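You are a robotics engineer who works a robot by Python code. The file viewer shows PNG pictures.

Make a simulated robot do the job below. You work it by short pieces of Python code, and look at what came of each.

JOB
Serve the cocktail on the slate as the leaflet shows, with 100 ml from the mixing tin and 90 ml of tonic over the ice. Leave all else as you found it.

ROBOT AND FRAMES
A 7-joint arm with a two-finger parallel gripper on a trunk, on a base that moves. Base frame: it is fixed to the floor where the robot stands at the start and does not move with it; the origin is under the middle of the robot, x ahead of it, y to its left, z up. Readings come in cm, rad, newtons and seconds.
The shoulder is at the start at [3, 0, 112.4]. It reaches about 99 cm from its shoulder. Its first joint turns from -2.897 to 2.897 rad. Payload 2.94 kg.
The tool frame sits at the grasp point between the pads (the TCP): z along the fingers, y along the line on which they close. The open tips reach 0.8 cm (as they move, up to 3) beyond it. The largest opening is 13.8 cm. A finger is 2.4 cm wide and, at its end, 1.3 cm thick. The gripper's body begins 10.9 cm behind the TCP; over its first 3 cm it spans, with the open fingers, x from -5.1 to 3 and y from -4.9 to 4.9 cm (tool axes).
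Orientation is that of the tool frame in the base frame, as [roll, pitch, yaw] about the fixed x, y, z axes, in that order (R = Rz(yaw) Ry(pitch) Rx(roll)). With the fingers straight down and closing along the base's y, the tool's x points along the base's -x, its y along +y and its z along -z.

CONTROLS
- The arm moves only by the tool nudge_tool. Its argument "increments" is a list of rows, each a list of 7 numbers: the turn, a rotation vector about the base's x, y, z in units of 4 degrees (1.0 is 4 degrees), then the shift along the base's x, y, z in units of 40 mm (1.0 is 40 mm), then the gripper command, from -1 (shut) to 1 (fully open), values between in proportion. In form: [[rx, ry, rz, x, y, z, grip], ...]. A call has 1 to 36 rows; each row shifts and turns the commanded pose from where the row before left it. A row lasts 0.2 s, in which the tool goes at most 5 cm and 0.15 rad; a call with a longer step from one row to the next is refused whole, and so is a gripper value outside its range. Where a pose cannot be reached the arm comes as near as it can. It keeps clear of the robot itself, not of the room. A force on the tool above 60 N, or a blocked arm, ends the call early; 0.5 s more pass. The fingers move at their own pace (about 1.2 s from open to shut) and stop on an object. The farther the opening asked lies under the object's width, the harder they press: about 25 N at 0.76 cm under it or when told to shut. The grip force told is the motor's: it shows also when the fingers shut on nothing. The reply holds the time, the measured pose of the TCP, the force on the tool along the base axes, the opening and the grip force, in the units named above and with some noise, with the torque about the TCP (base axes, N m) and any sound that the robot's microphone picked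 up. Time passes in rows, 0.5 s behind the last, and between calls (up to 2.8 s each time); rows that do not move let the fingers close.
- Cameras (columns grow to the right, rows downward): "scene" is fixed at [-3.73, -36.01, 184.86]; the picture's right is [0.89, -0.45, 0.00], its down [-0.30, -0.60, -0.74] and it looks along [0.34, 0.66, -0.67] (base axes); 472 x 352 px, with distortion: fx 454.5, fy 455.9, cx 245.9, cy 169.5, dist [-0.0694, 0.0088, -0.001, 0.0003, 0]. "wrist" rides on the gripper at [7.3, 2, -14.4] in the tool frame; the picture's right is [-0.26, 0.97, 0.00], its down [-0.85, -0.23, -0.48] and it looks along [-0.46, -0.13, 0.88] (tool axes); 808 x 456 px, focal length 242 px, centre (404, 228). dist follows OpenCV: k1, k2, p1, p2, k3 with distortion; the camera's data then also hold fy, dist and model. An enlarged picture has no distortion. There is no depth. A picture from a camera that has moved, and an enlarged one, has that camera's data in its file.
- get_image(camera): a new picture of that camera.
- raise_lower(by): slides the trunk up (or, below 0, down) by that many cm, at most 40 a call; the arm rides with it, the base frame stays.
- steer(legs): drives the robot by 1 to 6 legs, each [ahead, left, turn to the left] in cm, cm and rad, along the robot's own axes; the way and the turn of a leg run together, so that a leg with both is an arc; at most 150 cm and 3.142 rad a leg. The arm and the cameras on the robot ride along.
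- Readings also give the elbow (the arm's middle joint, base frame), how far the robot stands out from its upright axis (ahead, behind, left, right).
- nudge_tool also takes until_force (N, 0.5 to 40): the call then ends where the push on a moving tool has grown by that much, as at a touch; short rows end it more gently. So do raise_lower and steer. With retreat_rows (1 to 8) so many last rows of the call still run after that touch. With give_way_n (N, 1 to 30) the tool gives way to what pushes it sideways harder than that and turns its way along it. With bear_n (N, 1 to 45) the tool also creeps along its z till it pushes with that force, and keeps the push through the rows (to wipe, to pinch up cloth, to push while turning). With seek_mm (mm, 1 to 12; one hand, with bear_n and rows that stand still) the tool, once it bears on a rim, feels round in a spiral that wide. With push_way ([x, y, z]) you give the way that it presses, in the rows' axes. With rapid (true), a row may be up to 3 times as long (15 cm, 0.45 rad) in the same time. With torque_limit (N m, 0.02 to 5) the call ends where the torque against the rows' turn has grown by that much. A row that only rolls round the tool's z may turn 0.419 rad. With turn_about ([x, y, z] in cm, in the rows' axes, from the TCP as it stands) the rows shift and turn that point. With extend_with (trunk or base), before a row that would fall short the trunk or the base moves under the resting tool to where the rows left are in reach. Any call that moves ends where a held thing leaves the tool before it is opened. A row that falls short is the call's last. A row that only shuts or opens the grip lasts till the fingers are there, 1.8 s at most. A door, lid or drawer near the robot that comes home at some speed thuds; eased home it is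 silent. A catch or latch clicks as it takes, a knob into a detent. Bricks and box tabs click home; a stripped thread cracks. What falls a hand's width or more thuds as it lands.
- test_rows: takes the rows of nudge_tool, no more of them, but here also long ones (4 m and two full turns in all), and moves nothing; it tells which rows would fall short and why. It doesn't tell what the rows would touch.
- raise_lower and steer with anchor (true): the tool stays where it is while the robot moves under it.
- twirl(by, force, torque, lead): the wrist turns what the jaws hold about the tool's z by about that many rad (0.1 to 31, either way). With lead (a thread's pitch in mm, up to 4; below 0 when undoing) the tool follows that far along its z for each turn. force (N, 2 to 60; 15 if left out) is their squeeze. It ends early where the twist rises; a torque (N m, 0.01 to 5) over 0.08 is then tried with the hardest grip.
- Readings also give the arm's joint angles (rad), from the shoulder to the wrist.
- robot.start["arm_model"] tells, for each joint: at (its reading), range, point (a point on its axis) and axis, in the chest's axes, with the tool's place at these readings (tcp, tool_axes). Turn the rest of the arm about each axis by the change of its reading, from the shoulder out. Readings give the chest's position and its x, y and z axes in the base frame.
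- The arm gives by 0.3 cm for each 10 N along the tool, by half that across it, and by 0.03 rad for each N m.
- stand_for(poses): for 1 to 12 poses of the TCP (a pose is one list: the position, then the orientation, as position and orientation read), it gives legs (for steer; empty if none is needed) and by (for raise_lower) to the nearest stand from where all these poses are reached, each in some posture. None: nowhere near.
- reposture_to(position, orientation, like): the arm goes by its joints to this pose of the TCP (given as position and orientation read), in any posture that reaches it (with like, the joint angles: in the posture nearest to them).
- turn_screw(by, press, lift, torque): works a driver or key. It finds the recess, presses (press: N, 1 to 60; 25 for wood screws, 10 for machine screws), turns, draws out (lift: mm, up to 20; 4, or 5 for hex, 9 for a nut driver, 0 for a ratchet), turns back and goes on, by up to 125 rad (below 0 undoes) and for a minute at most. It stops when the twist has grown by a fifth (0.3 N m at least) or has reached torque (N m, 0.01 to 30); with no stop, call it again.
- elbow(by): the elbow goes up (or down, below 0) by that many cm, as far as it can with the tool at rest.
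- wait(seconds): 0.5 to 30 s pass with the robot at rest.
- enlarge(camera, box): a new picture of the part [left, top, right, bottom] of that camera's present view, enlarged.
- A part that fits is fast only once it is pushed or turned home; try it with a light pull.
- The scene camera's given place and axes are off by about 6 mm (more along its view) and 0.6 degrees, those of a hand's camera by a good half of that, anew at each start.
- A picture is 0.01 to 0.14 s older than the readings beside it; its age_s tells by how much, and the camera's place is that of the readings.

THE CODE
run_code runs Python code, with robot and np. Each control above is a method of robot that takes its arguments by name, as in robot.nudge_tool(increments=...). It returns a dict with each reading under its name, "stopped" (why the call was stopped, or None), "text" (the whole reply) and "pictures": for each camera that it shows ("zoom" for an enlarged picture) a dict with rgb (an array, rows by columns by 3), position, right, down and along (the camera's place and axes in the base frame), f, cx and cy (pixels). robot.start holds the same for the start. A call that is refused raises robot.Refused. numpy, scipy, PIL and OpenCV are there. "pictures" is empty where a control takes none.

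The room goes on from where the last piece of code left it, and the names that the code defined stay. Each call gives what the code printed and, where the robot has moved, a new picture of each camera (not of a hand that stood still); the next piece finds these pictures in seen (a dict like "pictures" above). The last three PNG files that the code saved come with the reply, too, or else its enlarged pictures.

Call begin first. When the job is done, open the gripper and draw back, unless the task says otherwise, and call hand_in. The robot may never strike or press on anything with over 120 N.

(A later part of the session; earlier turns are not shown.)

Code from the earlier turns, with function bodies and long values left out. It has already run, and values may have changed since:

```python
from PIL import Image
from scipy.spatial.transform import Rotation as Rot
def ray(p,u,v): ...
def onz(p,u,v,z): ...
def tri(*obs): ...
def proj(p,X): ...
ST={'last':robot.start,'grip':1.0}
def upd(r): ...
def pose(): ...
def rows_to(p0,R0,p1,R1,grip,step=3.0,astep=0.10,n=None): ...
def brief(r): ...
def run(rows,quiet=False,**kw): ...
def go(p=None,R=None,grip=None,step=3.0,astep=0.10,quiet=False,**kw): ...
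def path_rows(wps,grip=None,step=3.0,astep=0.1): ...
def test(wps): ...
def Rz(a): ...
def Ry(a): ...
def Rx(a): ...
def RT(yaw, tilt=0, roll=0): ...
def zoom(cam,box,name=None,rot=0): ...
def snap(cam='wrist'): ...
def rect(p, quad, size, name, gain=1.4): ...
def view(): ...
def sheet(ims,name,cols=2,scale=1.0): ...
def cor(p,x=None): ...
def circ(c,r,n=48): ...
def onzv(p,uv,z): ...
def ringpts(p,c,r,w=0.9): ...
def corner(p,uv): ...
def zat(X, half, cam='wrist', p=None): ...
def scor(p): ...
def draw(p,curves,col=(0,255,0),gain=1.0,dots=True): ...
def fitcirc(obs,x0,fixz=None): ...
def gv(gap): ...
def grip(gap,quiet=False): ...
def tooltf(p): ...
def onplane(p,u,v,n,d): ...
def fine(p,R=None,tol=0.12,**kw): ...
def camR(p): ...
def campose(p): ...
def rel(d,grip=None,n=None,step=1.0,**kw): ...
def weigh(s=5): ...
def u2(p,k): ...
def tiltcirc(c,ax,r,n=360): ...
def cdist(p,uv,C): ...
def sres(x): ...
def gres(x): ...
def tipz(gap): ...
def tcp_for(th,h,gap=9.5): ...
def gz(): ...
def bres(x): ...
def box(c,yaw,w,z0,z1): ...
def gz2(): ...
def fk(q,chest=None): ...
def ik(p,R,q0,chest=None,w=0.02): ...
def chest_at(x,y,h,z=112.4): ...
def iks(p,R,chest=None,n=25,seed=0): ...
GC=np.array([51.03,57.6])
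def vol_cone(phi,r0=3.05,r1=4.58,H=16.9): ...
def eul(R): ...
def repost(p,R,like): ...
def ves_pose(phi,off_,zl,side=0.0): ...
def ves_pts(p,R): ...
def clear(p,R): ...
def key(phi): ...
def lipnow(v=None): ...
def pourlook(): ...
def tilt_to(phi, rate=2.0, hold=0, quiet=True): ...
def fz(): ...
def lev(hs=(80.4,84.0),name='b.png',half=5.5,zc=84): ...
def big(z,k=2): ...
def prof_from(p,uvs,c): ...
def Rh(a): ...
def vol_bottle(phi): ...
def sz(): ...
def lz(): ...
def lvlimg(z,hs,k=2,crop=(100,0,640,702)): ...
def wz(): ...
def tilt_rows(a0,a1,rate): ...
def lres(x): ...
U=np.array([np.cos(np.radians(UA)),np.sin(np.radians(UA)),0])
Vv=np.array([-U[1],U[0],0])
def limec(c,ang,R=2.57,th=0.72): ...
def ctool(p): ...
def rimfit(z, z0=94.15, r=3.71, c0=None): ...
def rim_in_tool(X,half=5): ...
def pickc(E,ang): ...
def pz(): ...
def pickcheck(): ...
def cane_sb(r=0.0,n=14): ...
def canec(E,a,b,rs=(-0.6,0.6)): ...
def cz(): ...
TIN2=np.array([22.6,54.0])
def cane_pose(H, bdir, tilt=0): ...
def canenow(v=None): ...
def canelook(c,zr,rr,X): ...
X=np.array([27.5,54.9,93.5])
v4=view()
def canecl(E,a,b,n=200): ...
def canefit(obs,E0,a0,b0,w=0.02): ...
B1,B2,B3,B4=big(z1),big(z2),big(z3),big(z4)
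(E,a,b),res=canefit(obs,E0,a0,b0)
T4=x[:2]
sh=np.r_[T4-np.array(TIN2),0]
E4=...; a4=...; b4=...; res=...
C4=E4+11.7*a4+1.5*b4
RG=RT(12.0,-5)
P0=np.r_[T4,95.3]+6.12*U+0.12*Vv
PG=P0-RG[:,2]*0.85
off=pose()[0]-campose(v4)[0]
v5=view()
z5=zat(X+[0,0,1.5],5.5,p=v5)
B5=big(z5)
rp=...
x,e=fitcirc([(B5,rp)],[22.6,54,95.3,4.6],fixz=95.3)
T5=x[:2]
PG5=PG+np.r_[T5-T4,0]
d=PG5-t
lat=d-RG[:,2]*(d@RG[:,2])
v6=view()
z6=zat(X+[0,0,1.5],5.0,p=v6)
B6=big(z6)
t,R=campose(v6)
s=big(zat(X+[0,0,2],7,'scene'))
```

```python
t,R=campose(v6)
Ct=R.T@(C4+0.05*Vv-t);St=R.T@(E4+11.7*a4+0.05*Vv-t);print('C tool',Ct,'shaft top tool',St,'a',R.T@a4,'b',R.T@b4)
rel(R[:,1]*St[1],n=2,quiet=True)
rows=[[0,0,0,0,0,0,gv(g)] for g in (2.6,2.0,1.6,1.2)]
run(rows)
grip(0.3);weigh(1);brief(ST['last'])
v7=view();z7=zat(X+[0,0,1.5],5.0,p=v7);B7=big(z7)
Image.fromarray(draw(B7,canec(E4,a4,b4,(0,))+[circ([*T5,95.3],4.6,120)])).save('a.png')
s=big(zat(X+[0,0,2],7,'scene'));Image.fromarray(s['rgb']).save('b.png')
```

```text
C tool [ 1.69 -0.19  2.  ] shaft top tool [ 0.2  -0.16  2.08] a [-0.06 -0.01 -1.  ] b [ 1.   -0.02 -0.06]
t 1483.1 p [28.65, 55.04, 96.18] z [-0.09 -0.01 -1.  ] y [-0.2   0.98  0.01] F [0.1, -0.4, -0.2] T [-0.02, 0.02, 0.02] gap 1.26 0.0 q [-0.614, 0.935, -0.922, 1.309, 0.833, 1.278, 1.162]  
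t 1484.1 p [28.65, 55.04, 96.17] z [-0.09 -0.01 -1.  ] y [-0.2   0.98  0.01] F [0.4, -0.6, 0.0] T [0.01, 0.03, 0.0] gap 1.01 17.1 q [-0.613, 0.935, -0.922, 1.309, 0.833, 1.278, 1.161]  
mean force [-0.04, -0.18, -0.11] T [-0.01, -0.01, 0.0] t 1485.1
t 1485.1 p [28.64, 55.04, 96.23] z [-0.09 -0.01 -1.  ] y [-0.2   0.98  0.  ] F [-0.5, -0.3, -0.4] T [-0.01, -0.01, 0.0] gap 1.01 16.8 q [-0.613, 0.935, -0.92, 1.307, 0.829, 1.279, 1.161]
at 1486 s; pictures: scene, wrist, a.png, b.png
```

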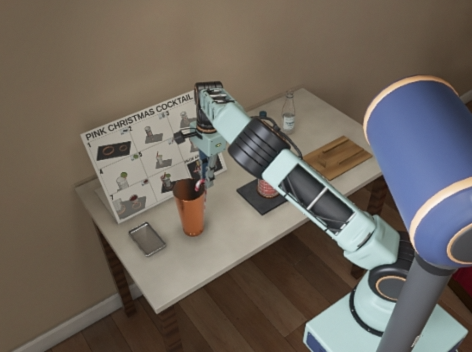

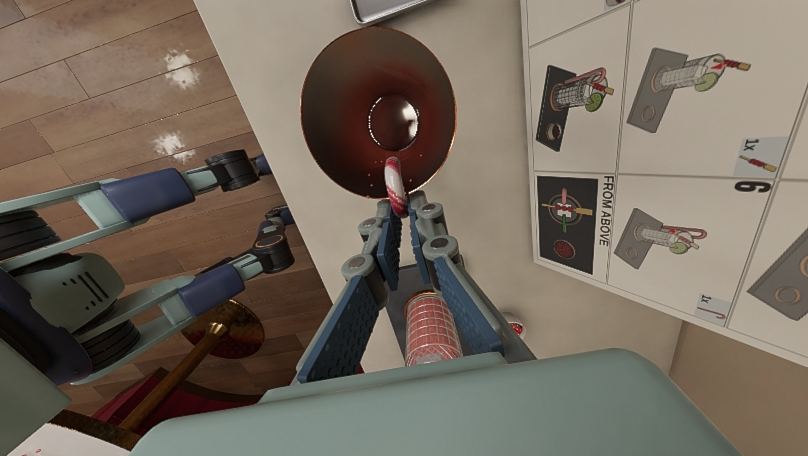

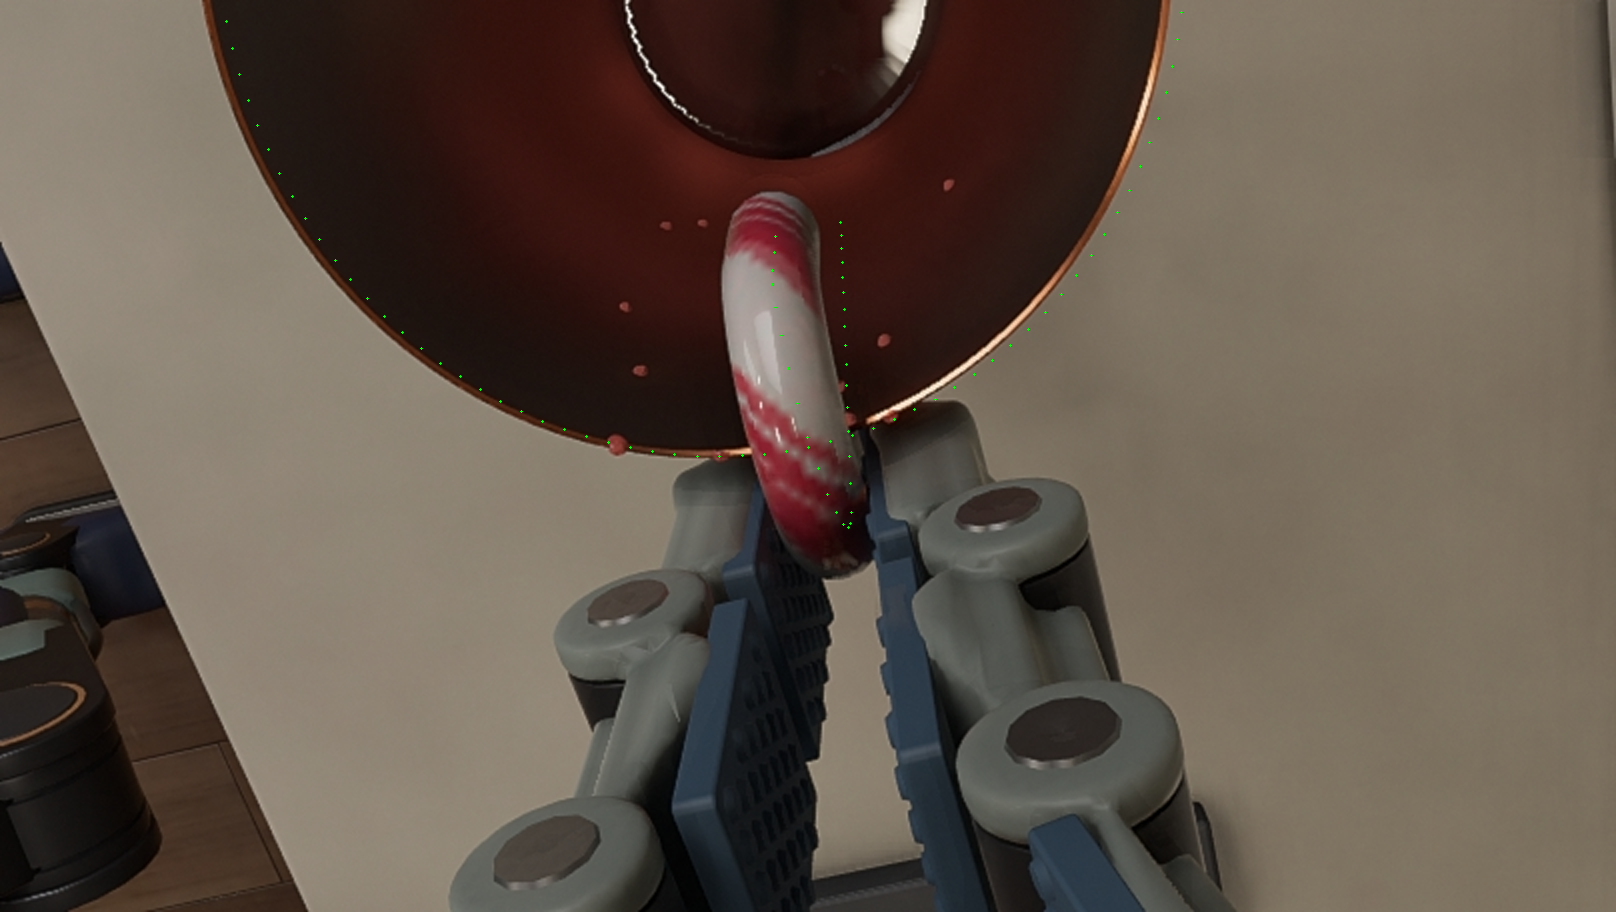

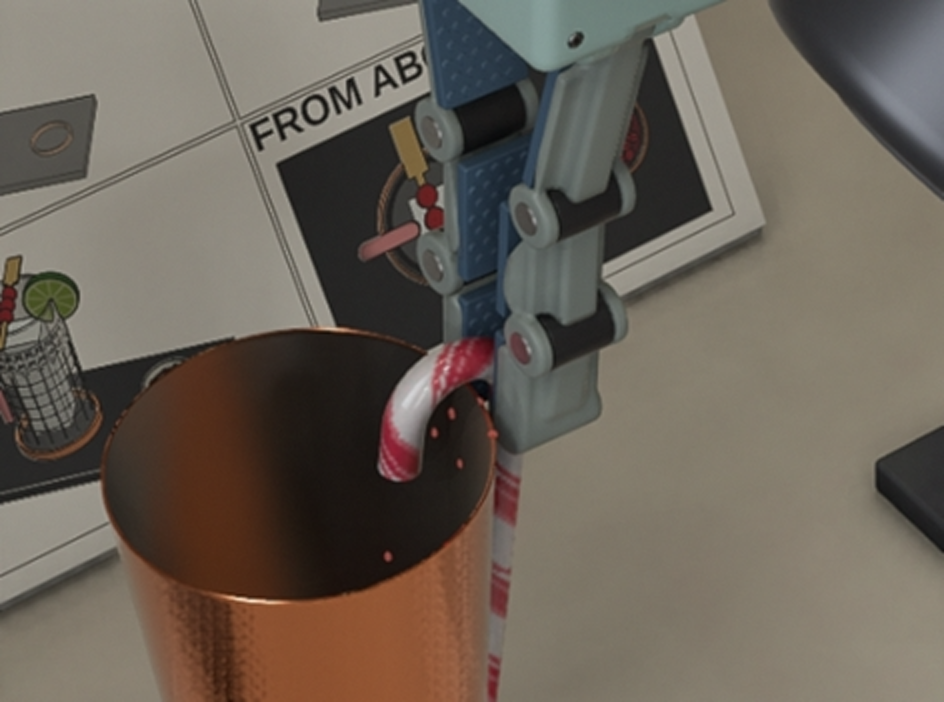

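```python
r=rel(a4*3.6+U*0.25,step=0.3,until_force=2.5)
if not r['stopped']:
    rel(U*6+np.array([0,0,1.5]),step=0.8)
weigh(1)
t,R=pose();Xc=t+R@np.array([1,0,5.])
v8=view();z8=zat(Xc,6.0,p=v8);B8=big(z8)
s8=big(zat(t+R@np.array([1,0,7.]),9,'scene'))
CANE=dict(a=np.array([-0.06,0,-1.])/np.hypot(.06,1),b=np.array([1,0,-0.06])/np.hypot(.06,1));CANE['E']=np.array([1.66,0,2.0])-11.7*CANE['a']-1.5*CANE['b']
cur=canec(*canenow(v8),(0,))
Image.fromarray(draw(B8,cur)).save('a.png');Image.fromarray(draw(s8,canec(*canenow(v8),(-.5,.5)))).save('b.png')
```

```text
t 1488.7 p [29.53, 55.22, 99.77] z [-0.09 -0.01 -1.  ] y [-0.21  0.98  0.01] F [-0.1, -0.1, 0.2] T [-0.05, -0.01, -0.01] gap 1.01 16.4 q [-0.597, 0.892, -0.934, 1.269, 0.794, 1.342, 1.175]  
t 1491.3 p [35.53, 56.39, 101.35] z [-0.09 -0.02 -1.  ] y [-0.21  0.98 -0.  ] F [-0.4, 0.1, 0.3] T [-0.01, -0.01, 0.0] gap 1.01 16.5 q [-0.501, 0.885, -0.955, 1.246, 0.784, 1.386, 1.086]  
mean force [-0.06, -0.04, 0.16] T [0.01, 0.04, -0.04] t 1492.3
at 1493 s; pictures: scene, wrist, a.png, b.png
```

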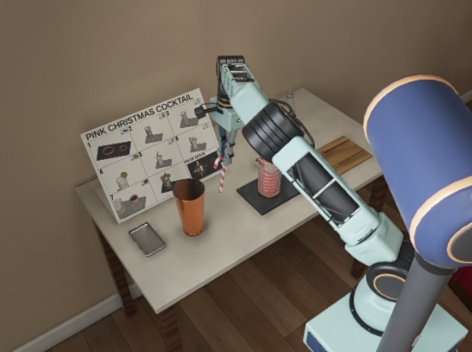

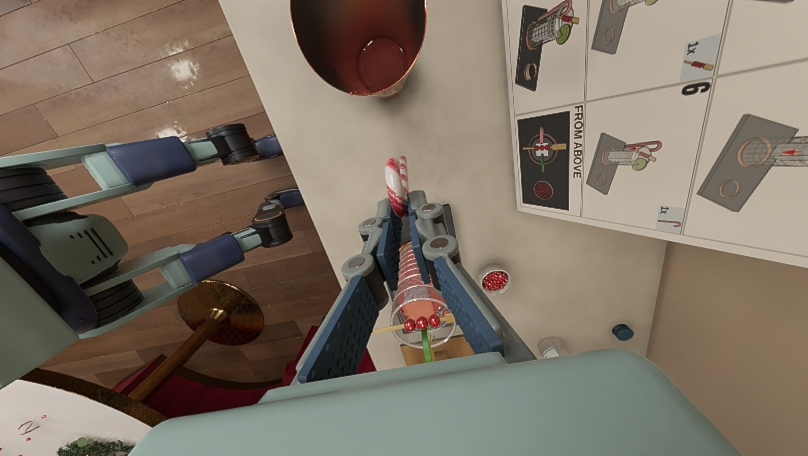

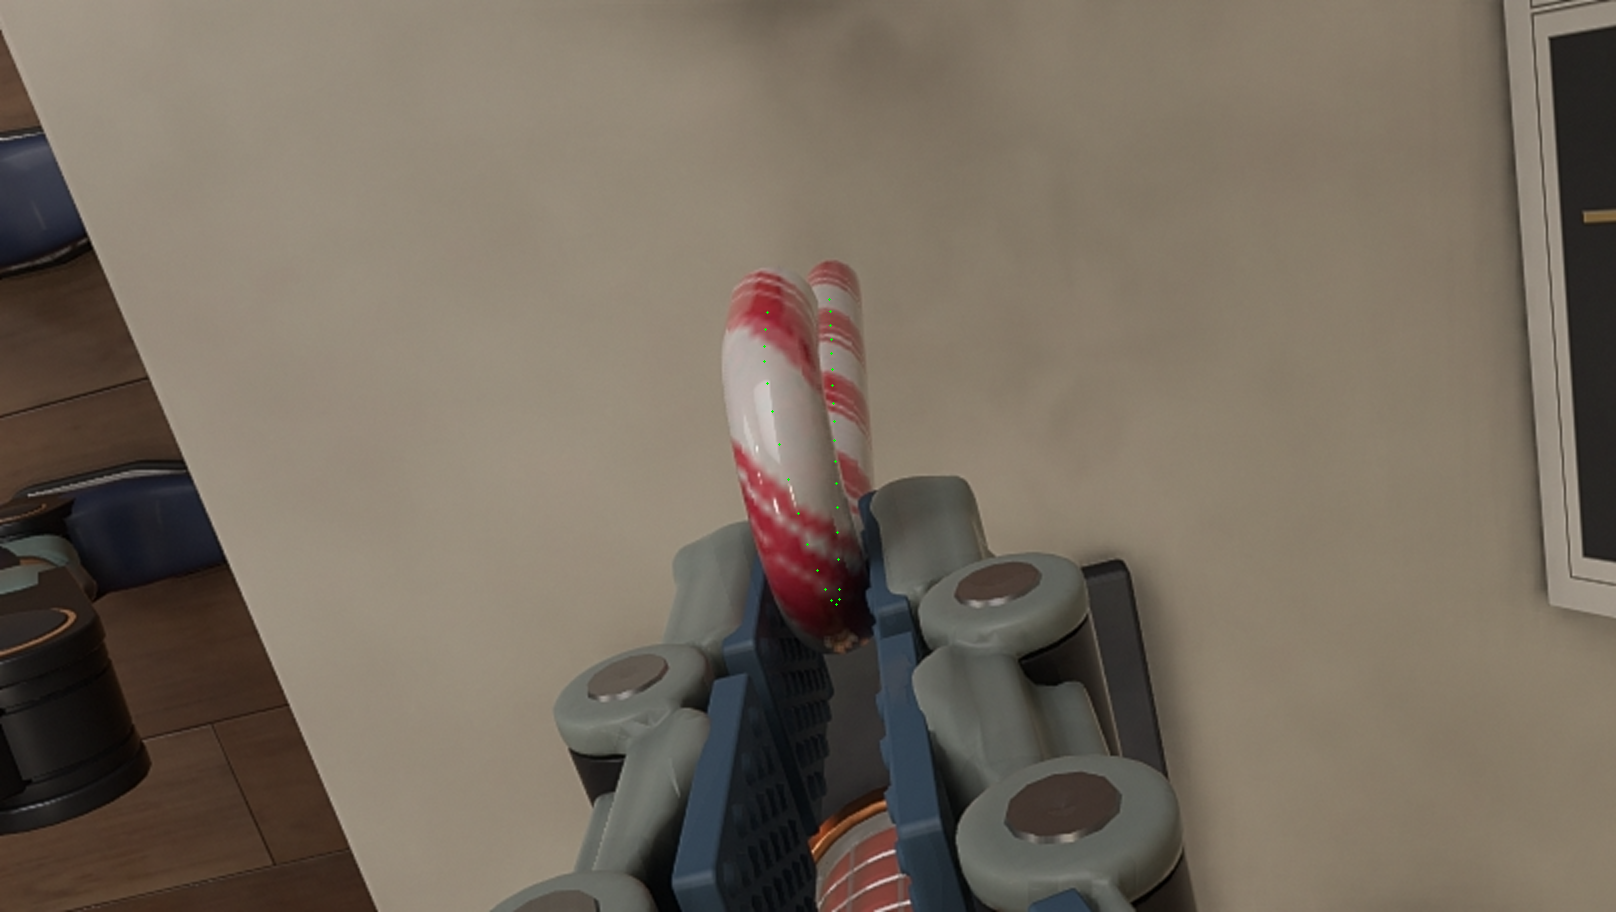

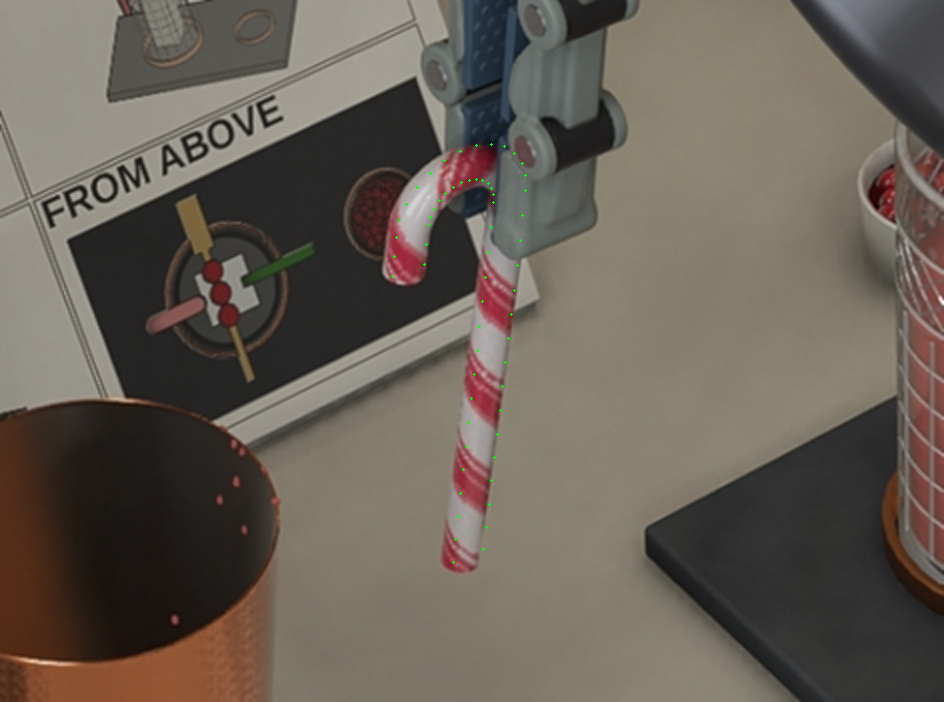

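```python
k=0.075
CANE=dict(a=np.array([-k,0,-1.])/np.hypot(k,1),b=np.array([1,0,-k])/np.hypot(k,1));CANE['E']=np.array([1.68,0,1.98])-11.7*CANE['a']-1.5*CANE['b']
GC3=np.r_[GC[:2],94.25]
Hh=GC3-4.1*U+[0,0,3.6]-3.0*U
pH,RH=cane_pose(Hh,U,-1.0);print(pH,RH[:,2],RH[:,1])
p,R=pose()
w=[(np.array([37,55.5,101.5]),RT(60)),(np.array([37.5,55.3,101.5]),RT(125)),(np.array([38,55.2,101.0]),RH)]
test(w+[(pH,RH)])
run(path_rows(w,step=1.0,astep=0.08))
weigh(0.5)
Xg=GC3-2.5*U
canelook(GC3[:2],94.25,3.71,Xg-3*U)
```

```text
[42.51 56.01 98.92] [-0.06 -0.01 -1.  ] [ 0.18 -0.98 -0.  ]
every row is in reach
t 1501.9 p [37.98, 55.1, 101.1] z [-0.06 -0.01 -1.  ] y [ 0.18 -0.98 -0.01] F [-0.3, 0.7, 0.0] T [0.01, -0.01, -0.01] gap 1.01 16.8 q [-0.183, 0.672, -0.346, 1.333, 0.295, 1.187, -1.808]  
mean force [0.55, 0.52, -0.06] T [-0.04, 0.01, 0.0] t 1502.4
hook inner top u -11.68 v 0.07 z 5.81
at 1503 s; pictures: scene, wrist, a.png, b.png
```

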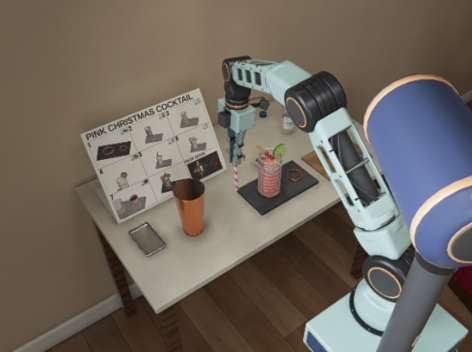

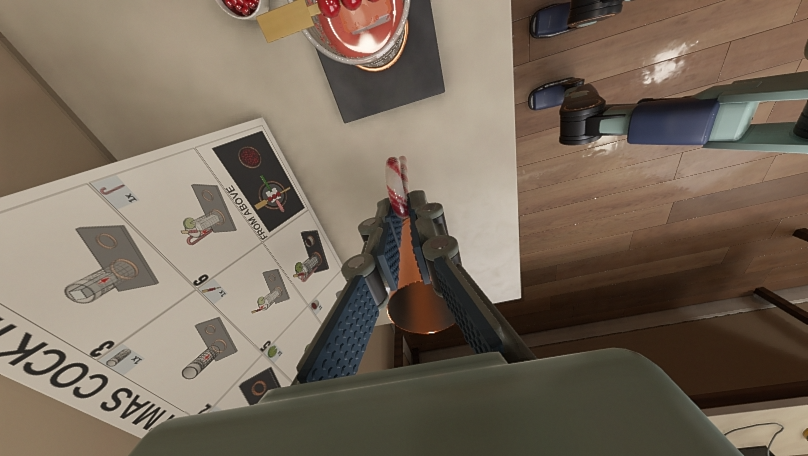

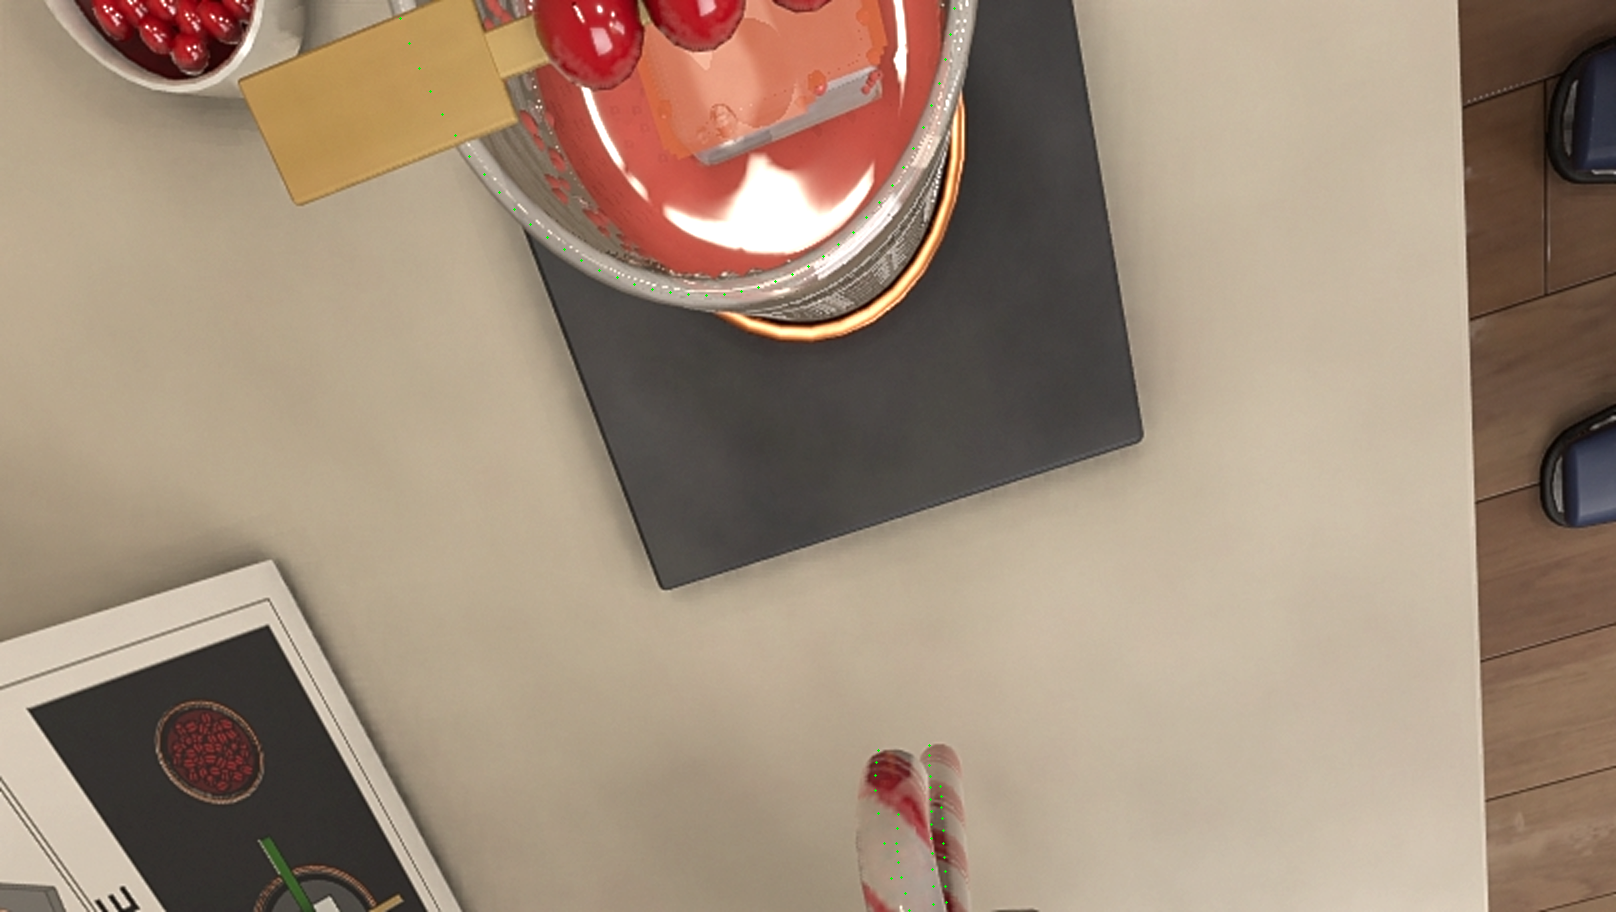

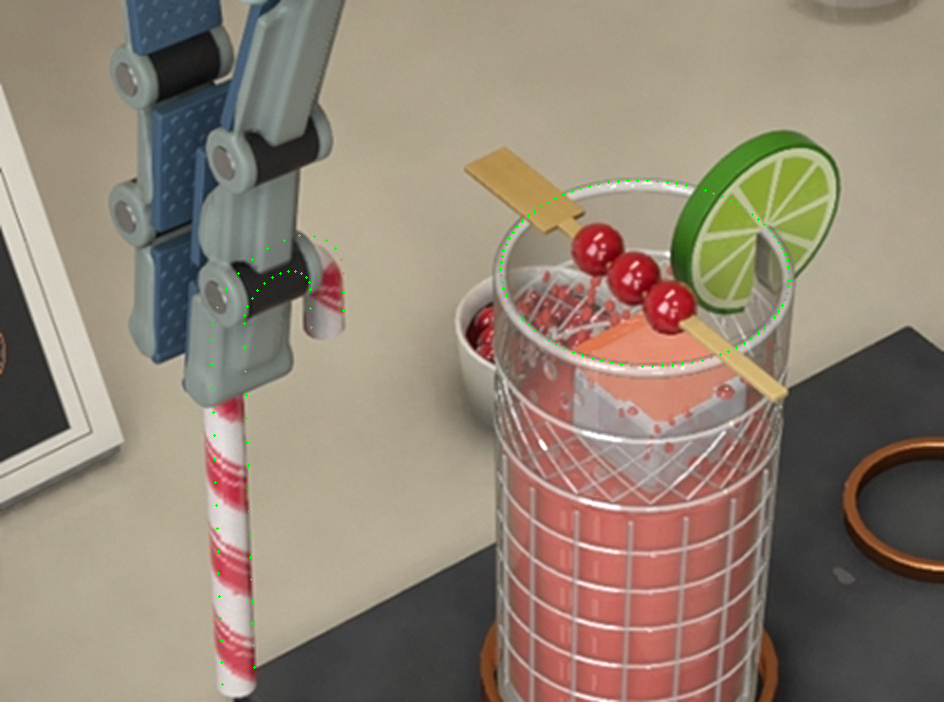

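```python
Hh=GC3-4.1*U+[0,0,3.6]
pH,RH=cane_pose(Hh,U,-1.0)
off=pose()[0]-campose(snap())[0];print(off)
fine(pH+off*0.6,RH,step=0.7)
weigh(0.5)
canelook(GC3[:2],94.25,3.71,Xg)
```

```text
[-0.06 -0.12 -0.03]
t 1506.4 p [45.41, 56.3, 98.7] z [-0.06 -0.01 -1.  ] y [ 0.18 -0.98 -0.  ] F [-0.7, 0.3, 0.0] T [0.02, 0.02, -0.01] gap 1.01 17.2 q [-0.063, 0.719, -0.365, 1.323, 0.319, 1.166, -1.95]  
mean force [-0.32, -0.1, -0.51] T [-0.02, 0.04, -0.02] t 1506.9
hook inner top u -4.07 v -0.18 z 3.39
at 1507 s; pictures: scene, wrist, a.png, b.png
```

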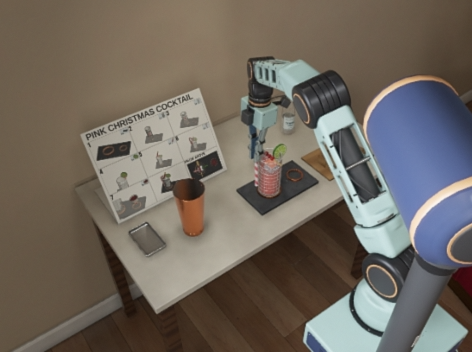

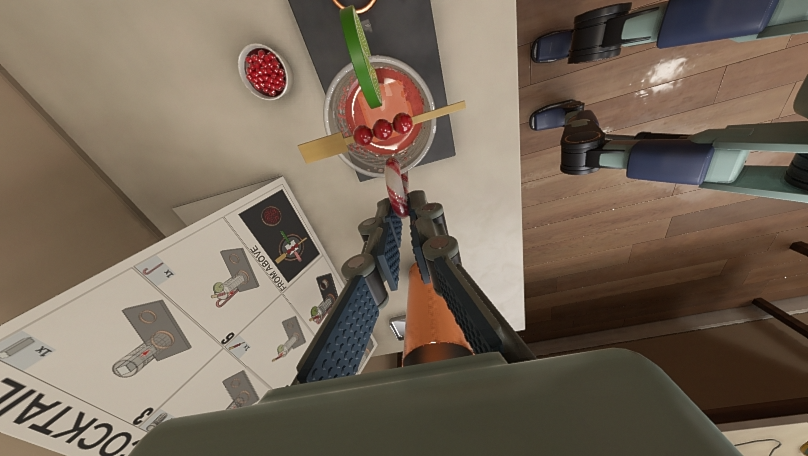

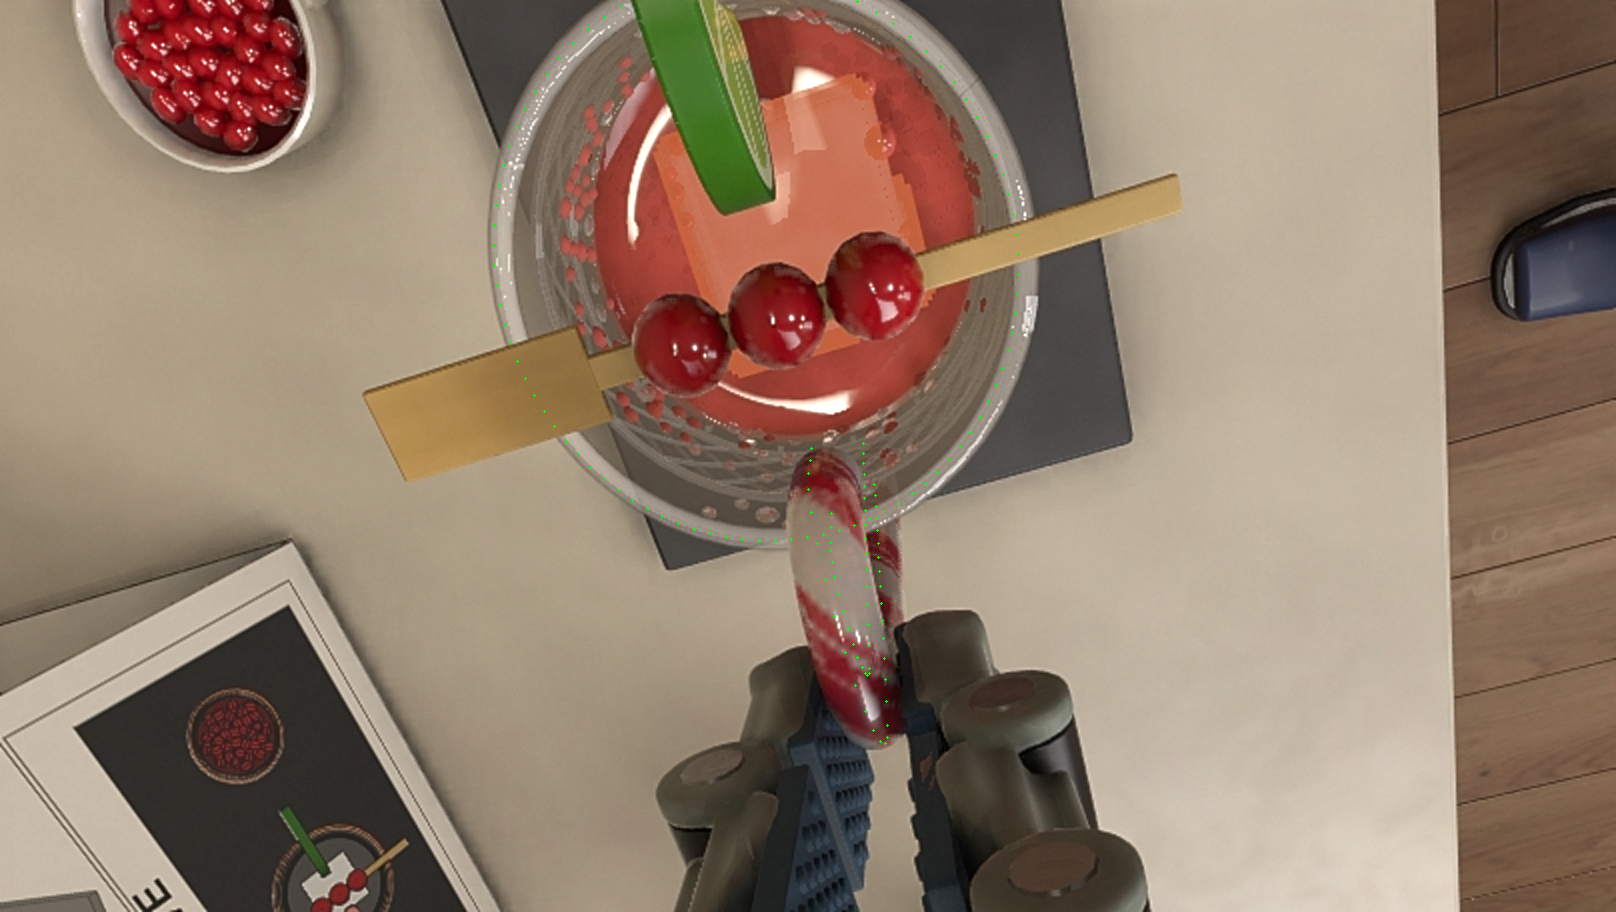

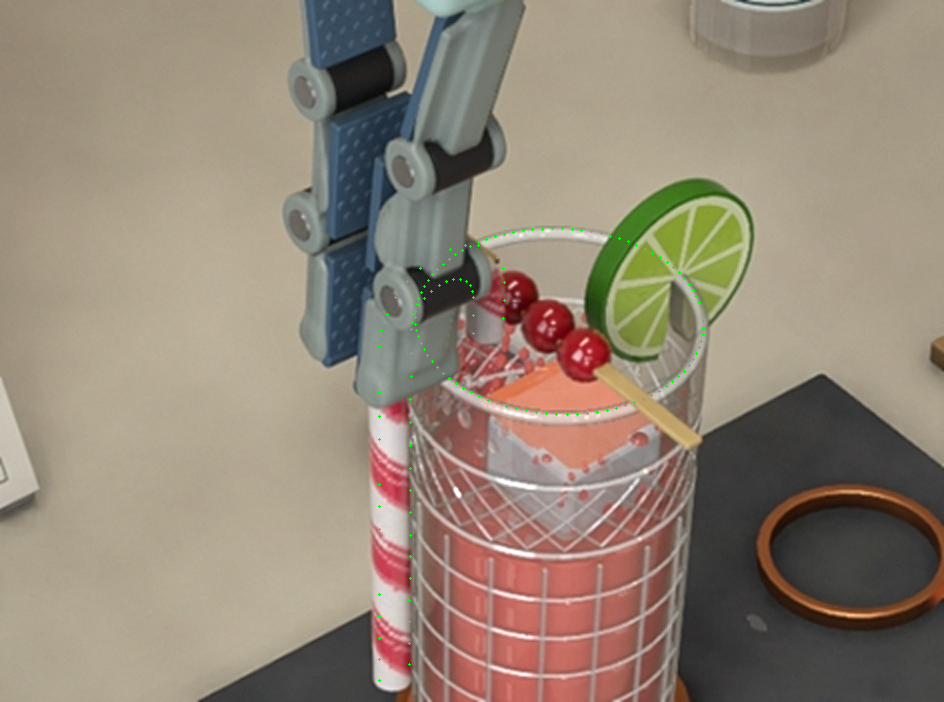

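```python
r=rel(Vv*0.15+U*0.1,n=2,quiet=True)
r=rel([0,0,-2.5],step=0.25,until_force=1.8)
weigh(0.5)
canelook(GC3[:2],94.25,3.71,Xg)
```

```text
t 1510.4 p [45.43, 56.4, 96.28] z [-0.06 -0.01 -1.  ] y [ 0.18 -0.98 -0.  ] F [0.1, -0.1, 0.5] T [-0.01, 0.03, 0.01] gap 1.01 16.7 q [-0.056, 0.75, -0.351, 1.34, 0.326, 1.117, -1.957]  
mean force [0.4, 0.31, 0.45] T [0.0, -0.02, 0.01] t 1510.9
hook inner top u -4.10 v -0.01 z 0.97
at 1511 s; pictures: scene, wrist, a.png, b.png
```

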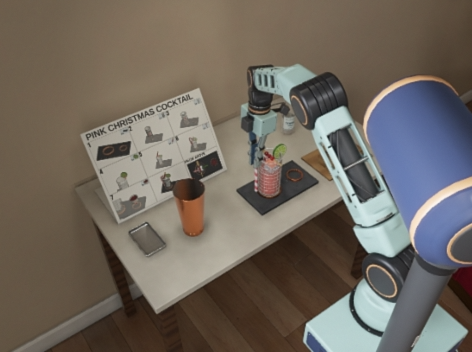

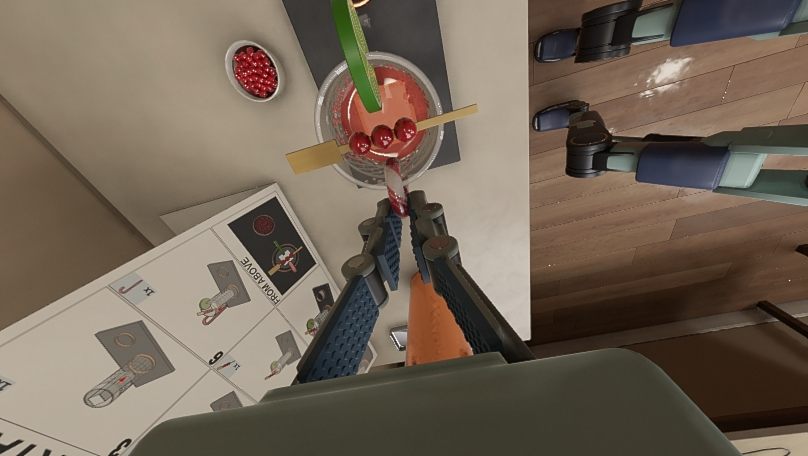

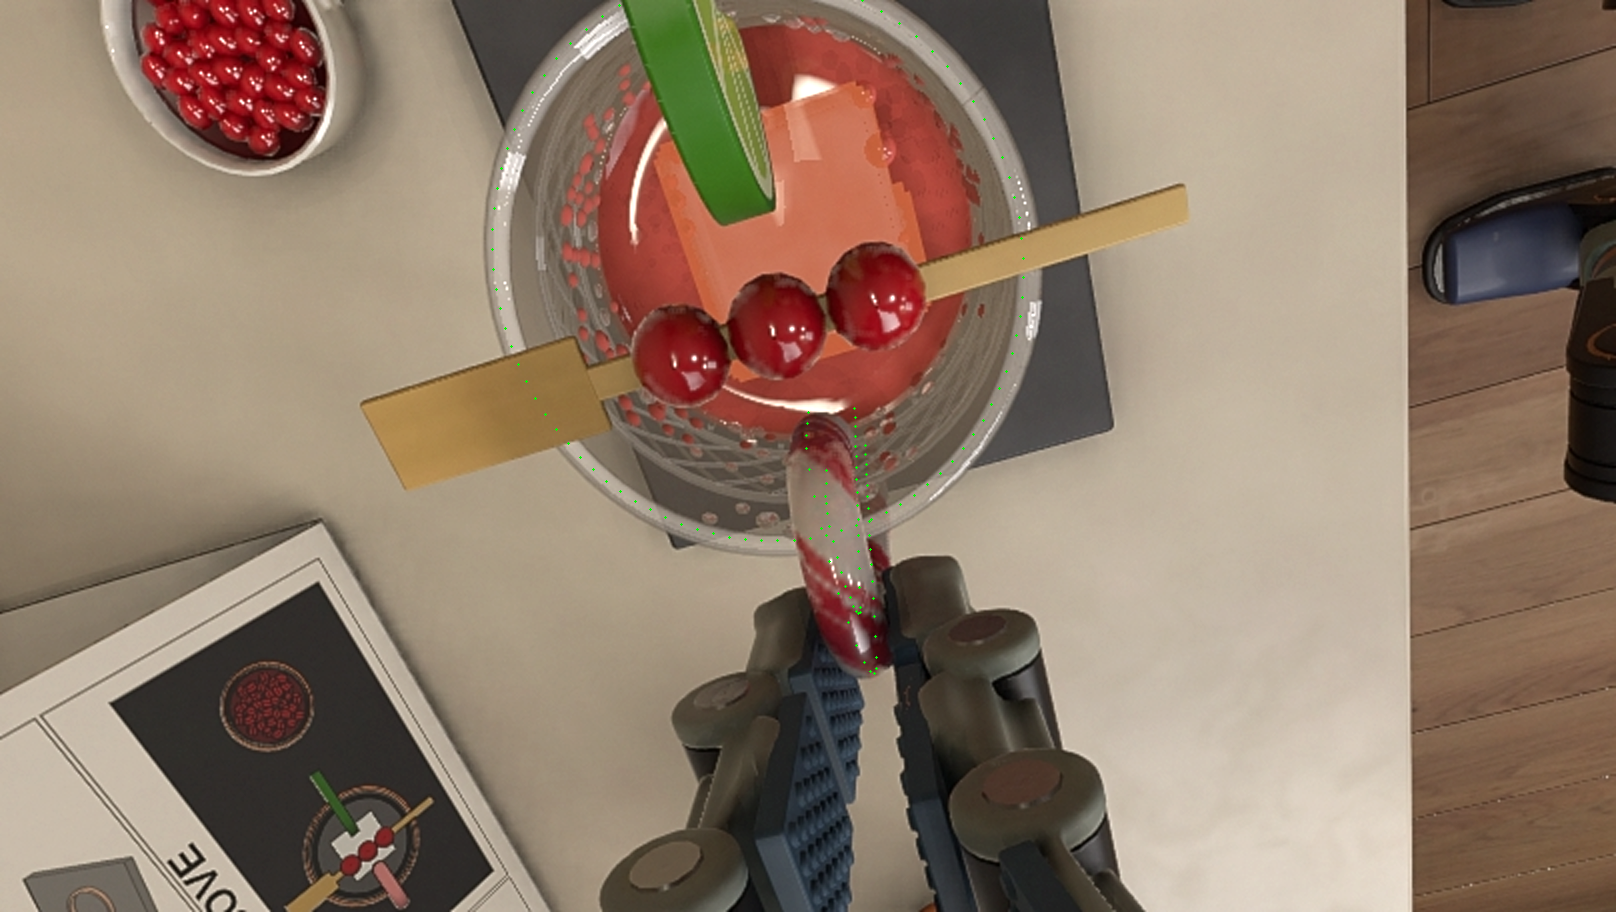

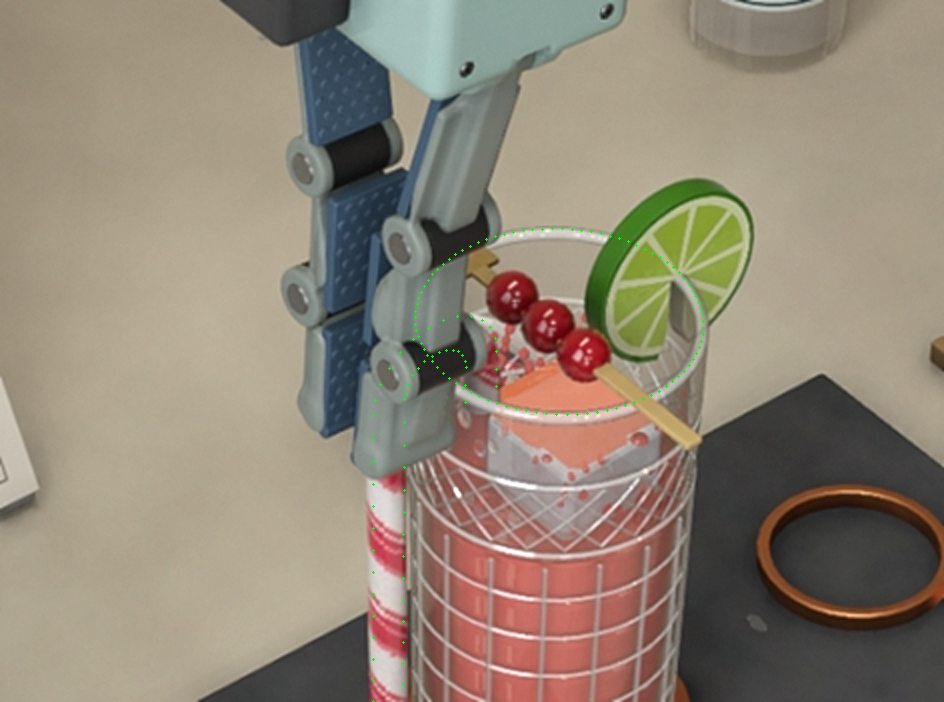

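```python
p1,R1=cane_pose(GC3-4.10*U+[0,0,0.97],U,-1.0)
p2,R2=cane_pose(GC3-3.76*U+[0,0,0.7],U,-3.0)
rv=Rot.from_matrix(R2@R1.T).as_rotvec();n=6
r=run([[*(np.degrees(rv)/4/n),*((p2-p1)/4/n),ST['grip']]]*n,until_force=2.0)
f0=weigh(1)
canelook(GC3[:2],94.25,3.71,Xg)
for i in range(4):
    r=rel([0,0,-0.18],n=2,quiet=True,until_force=1.8)
    f=weigh(1.5);print(pose()[0],(f-f0).round(2))
    if r['stopped'] or f[2]-f0[2]>0.6:break
canelook(GC3[:2],94.25,3.71,Xg)
```

```text
t 1512.9 p [45.57, 56.56, 95.89] z [-0.03 -0.01 -1.  ] y [ 0.18 -0.98  0.  ] F [0.1, -0.2, -0.1] T [0.01, 0.01, 0.04] gap 1.01 17.3 q [-0.073, 0.754, -0.361, 1.347, 0.305, 1.1, -1.939]  
mean force [-0.13, -0.23, 0.51] T [0.0, 0.0, -0.02] t 1513.9
hook inner top u -3.68 v -0.08 z 0.49
mean force [-0.02, 0.14, 0.09] T [-0.01, 0.0, 0.01] t 1516.6
[45.71 56.59 95.81] [ 0.11  0.37 -0.42]
mean force [-0.14, 0.04, -0.29] T [-0.01, 0.0, 0.0] t 1518.8
[45.55 56.56 95.54] [-0.01  0.27 -0.8 ]
mean force [-0.03, 0.01, -0.07] T [0.02, 0.0, -0.01] t 1521.0
[45.59 56.74 95.36] [ 0.1   0.24 -0.58]
t 1522.0 p [45.71, 56.46, 95.39] z [-0.03 -0.01 -1.  ] y [ 0.18 -0.98  0.  ] F [0.0, 0.2, 0.9] T [0.01, -0.01, 0.02] gap 1.01 16.7 q [-0.072, 0.759, -0.358, 1.351, 0.305, 1.087, -1.941] STOP stopped in row 2: the force on the tool changed by as much as was asked; the commanded pose now lies on the row's line, as far along as the tool got
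mean force [0.17, -0.11, -0.15] T [0.0, -0.02, -0.02] t 1523.5
[45.71 56.47 95.39] [ 0.3   0.12 -0.66]
hook inner top u -3.86 v 0.12 z 0.04
at 1524 s; pictures: scene, wrist, a.png, b.png
```

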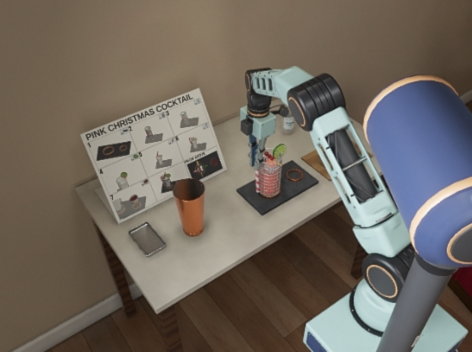

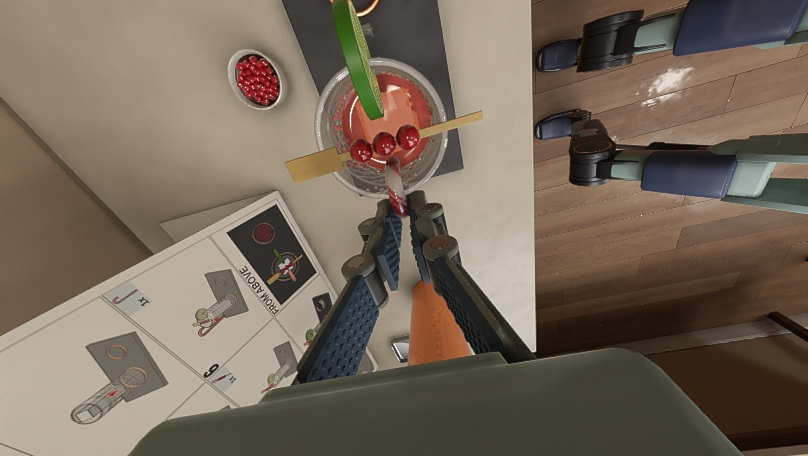

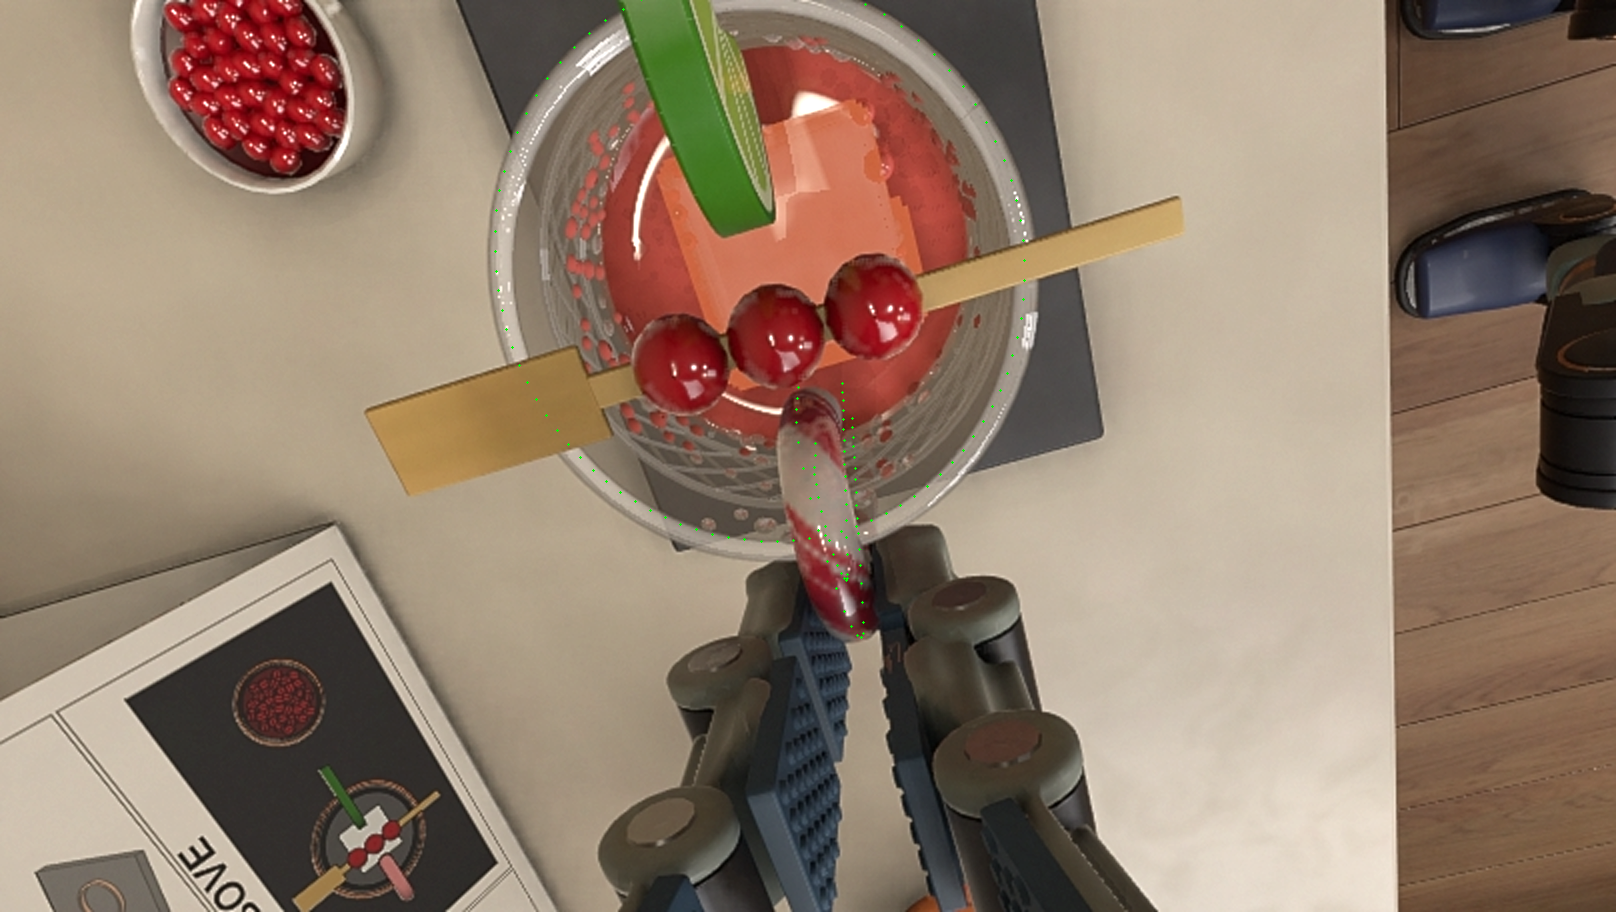

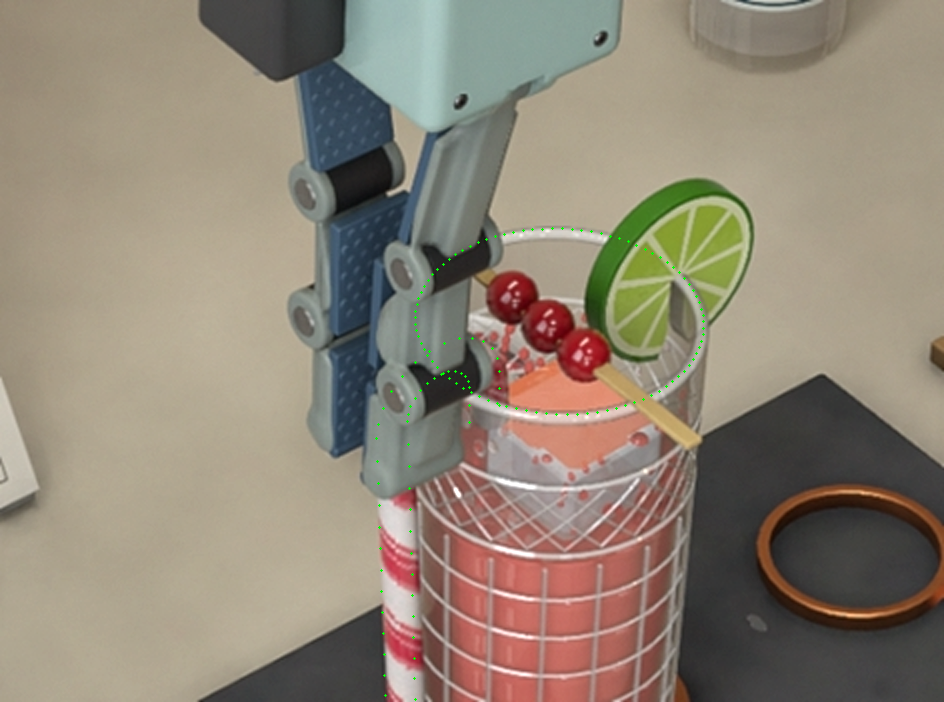

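```python
f0=weigh(2)
for i in range(3):
    r=rel([0,0,-0.1],n=1,quiet=True)
    f=weigh(2);print(pose()[0],(f-f0).round(2))
    if f[2]-f0[2]>0.55:break
canelook(GC3[:2],94.25,3.71,Xg)
run([[0,0,0,0,0,0,gv(g)] for g in (0.9,0.9,1.3,1.3,1.7,1.7)])
weigh(1.5)
Image.fromarray(big(zat(Xg,7))['rgb']).save('a.png');Image.fromarray(big(zat(Xg-[0,0,4],11,'scene'))['rgb']).save('b.png')
```

```text
mean force [-0.18, 0.02, 0.08] T [0.04, -0.02, 0.0] t 1526.0
mean force [-0.02, 0.26, 2.49] T [0.01, -0.05, 0.03] t 1529.2
[45.7  56.46 95.38] [0.16 0.24 2.41]
hook inner top u -3.79 v 0.01 z 0.16
t 1531.0 p [45.66, 56.54, 95.13] z [-0.02 -0.01 -1.  ] y [ 0.18 -0.98  0.  ] F [0.1, -0.8, -0.3] T [-0.02, 0.02, -0.01] gap 1.7 0.1 q [-0.073, 0.763, -0.36, 1.351, 0.302, 1.087, -1.937]  
mean force [-0.24, 0.2, -0.14] T [-0.02, -0.01, 0.01] t 1532.5
at 1533 s; pictures: scene, wrist, a.png, b.png
```

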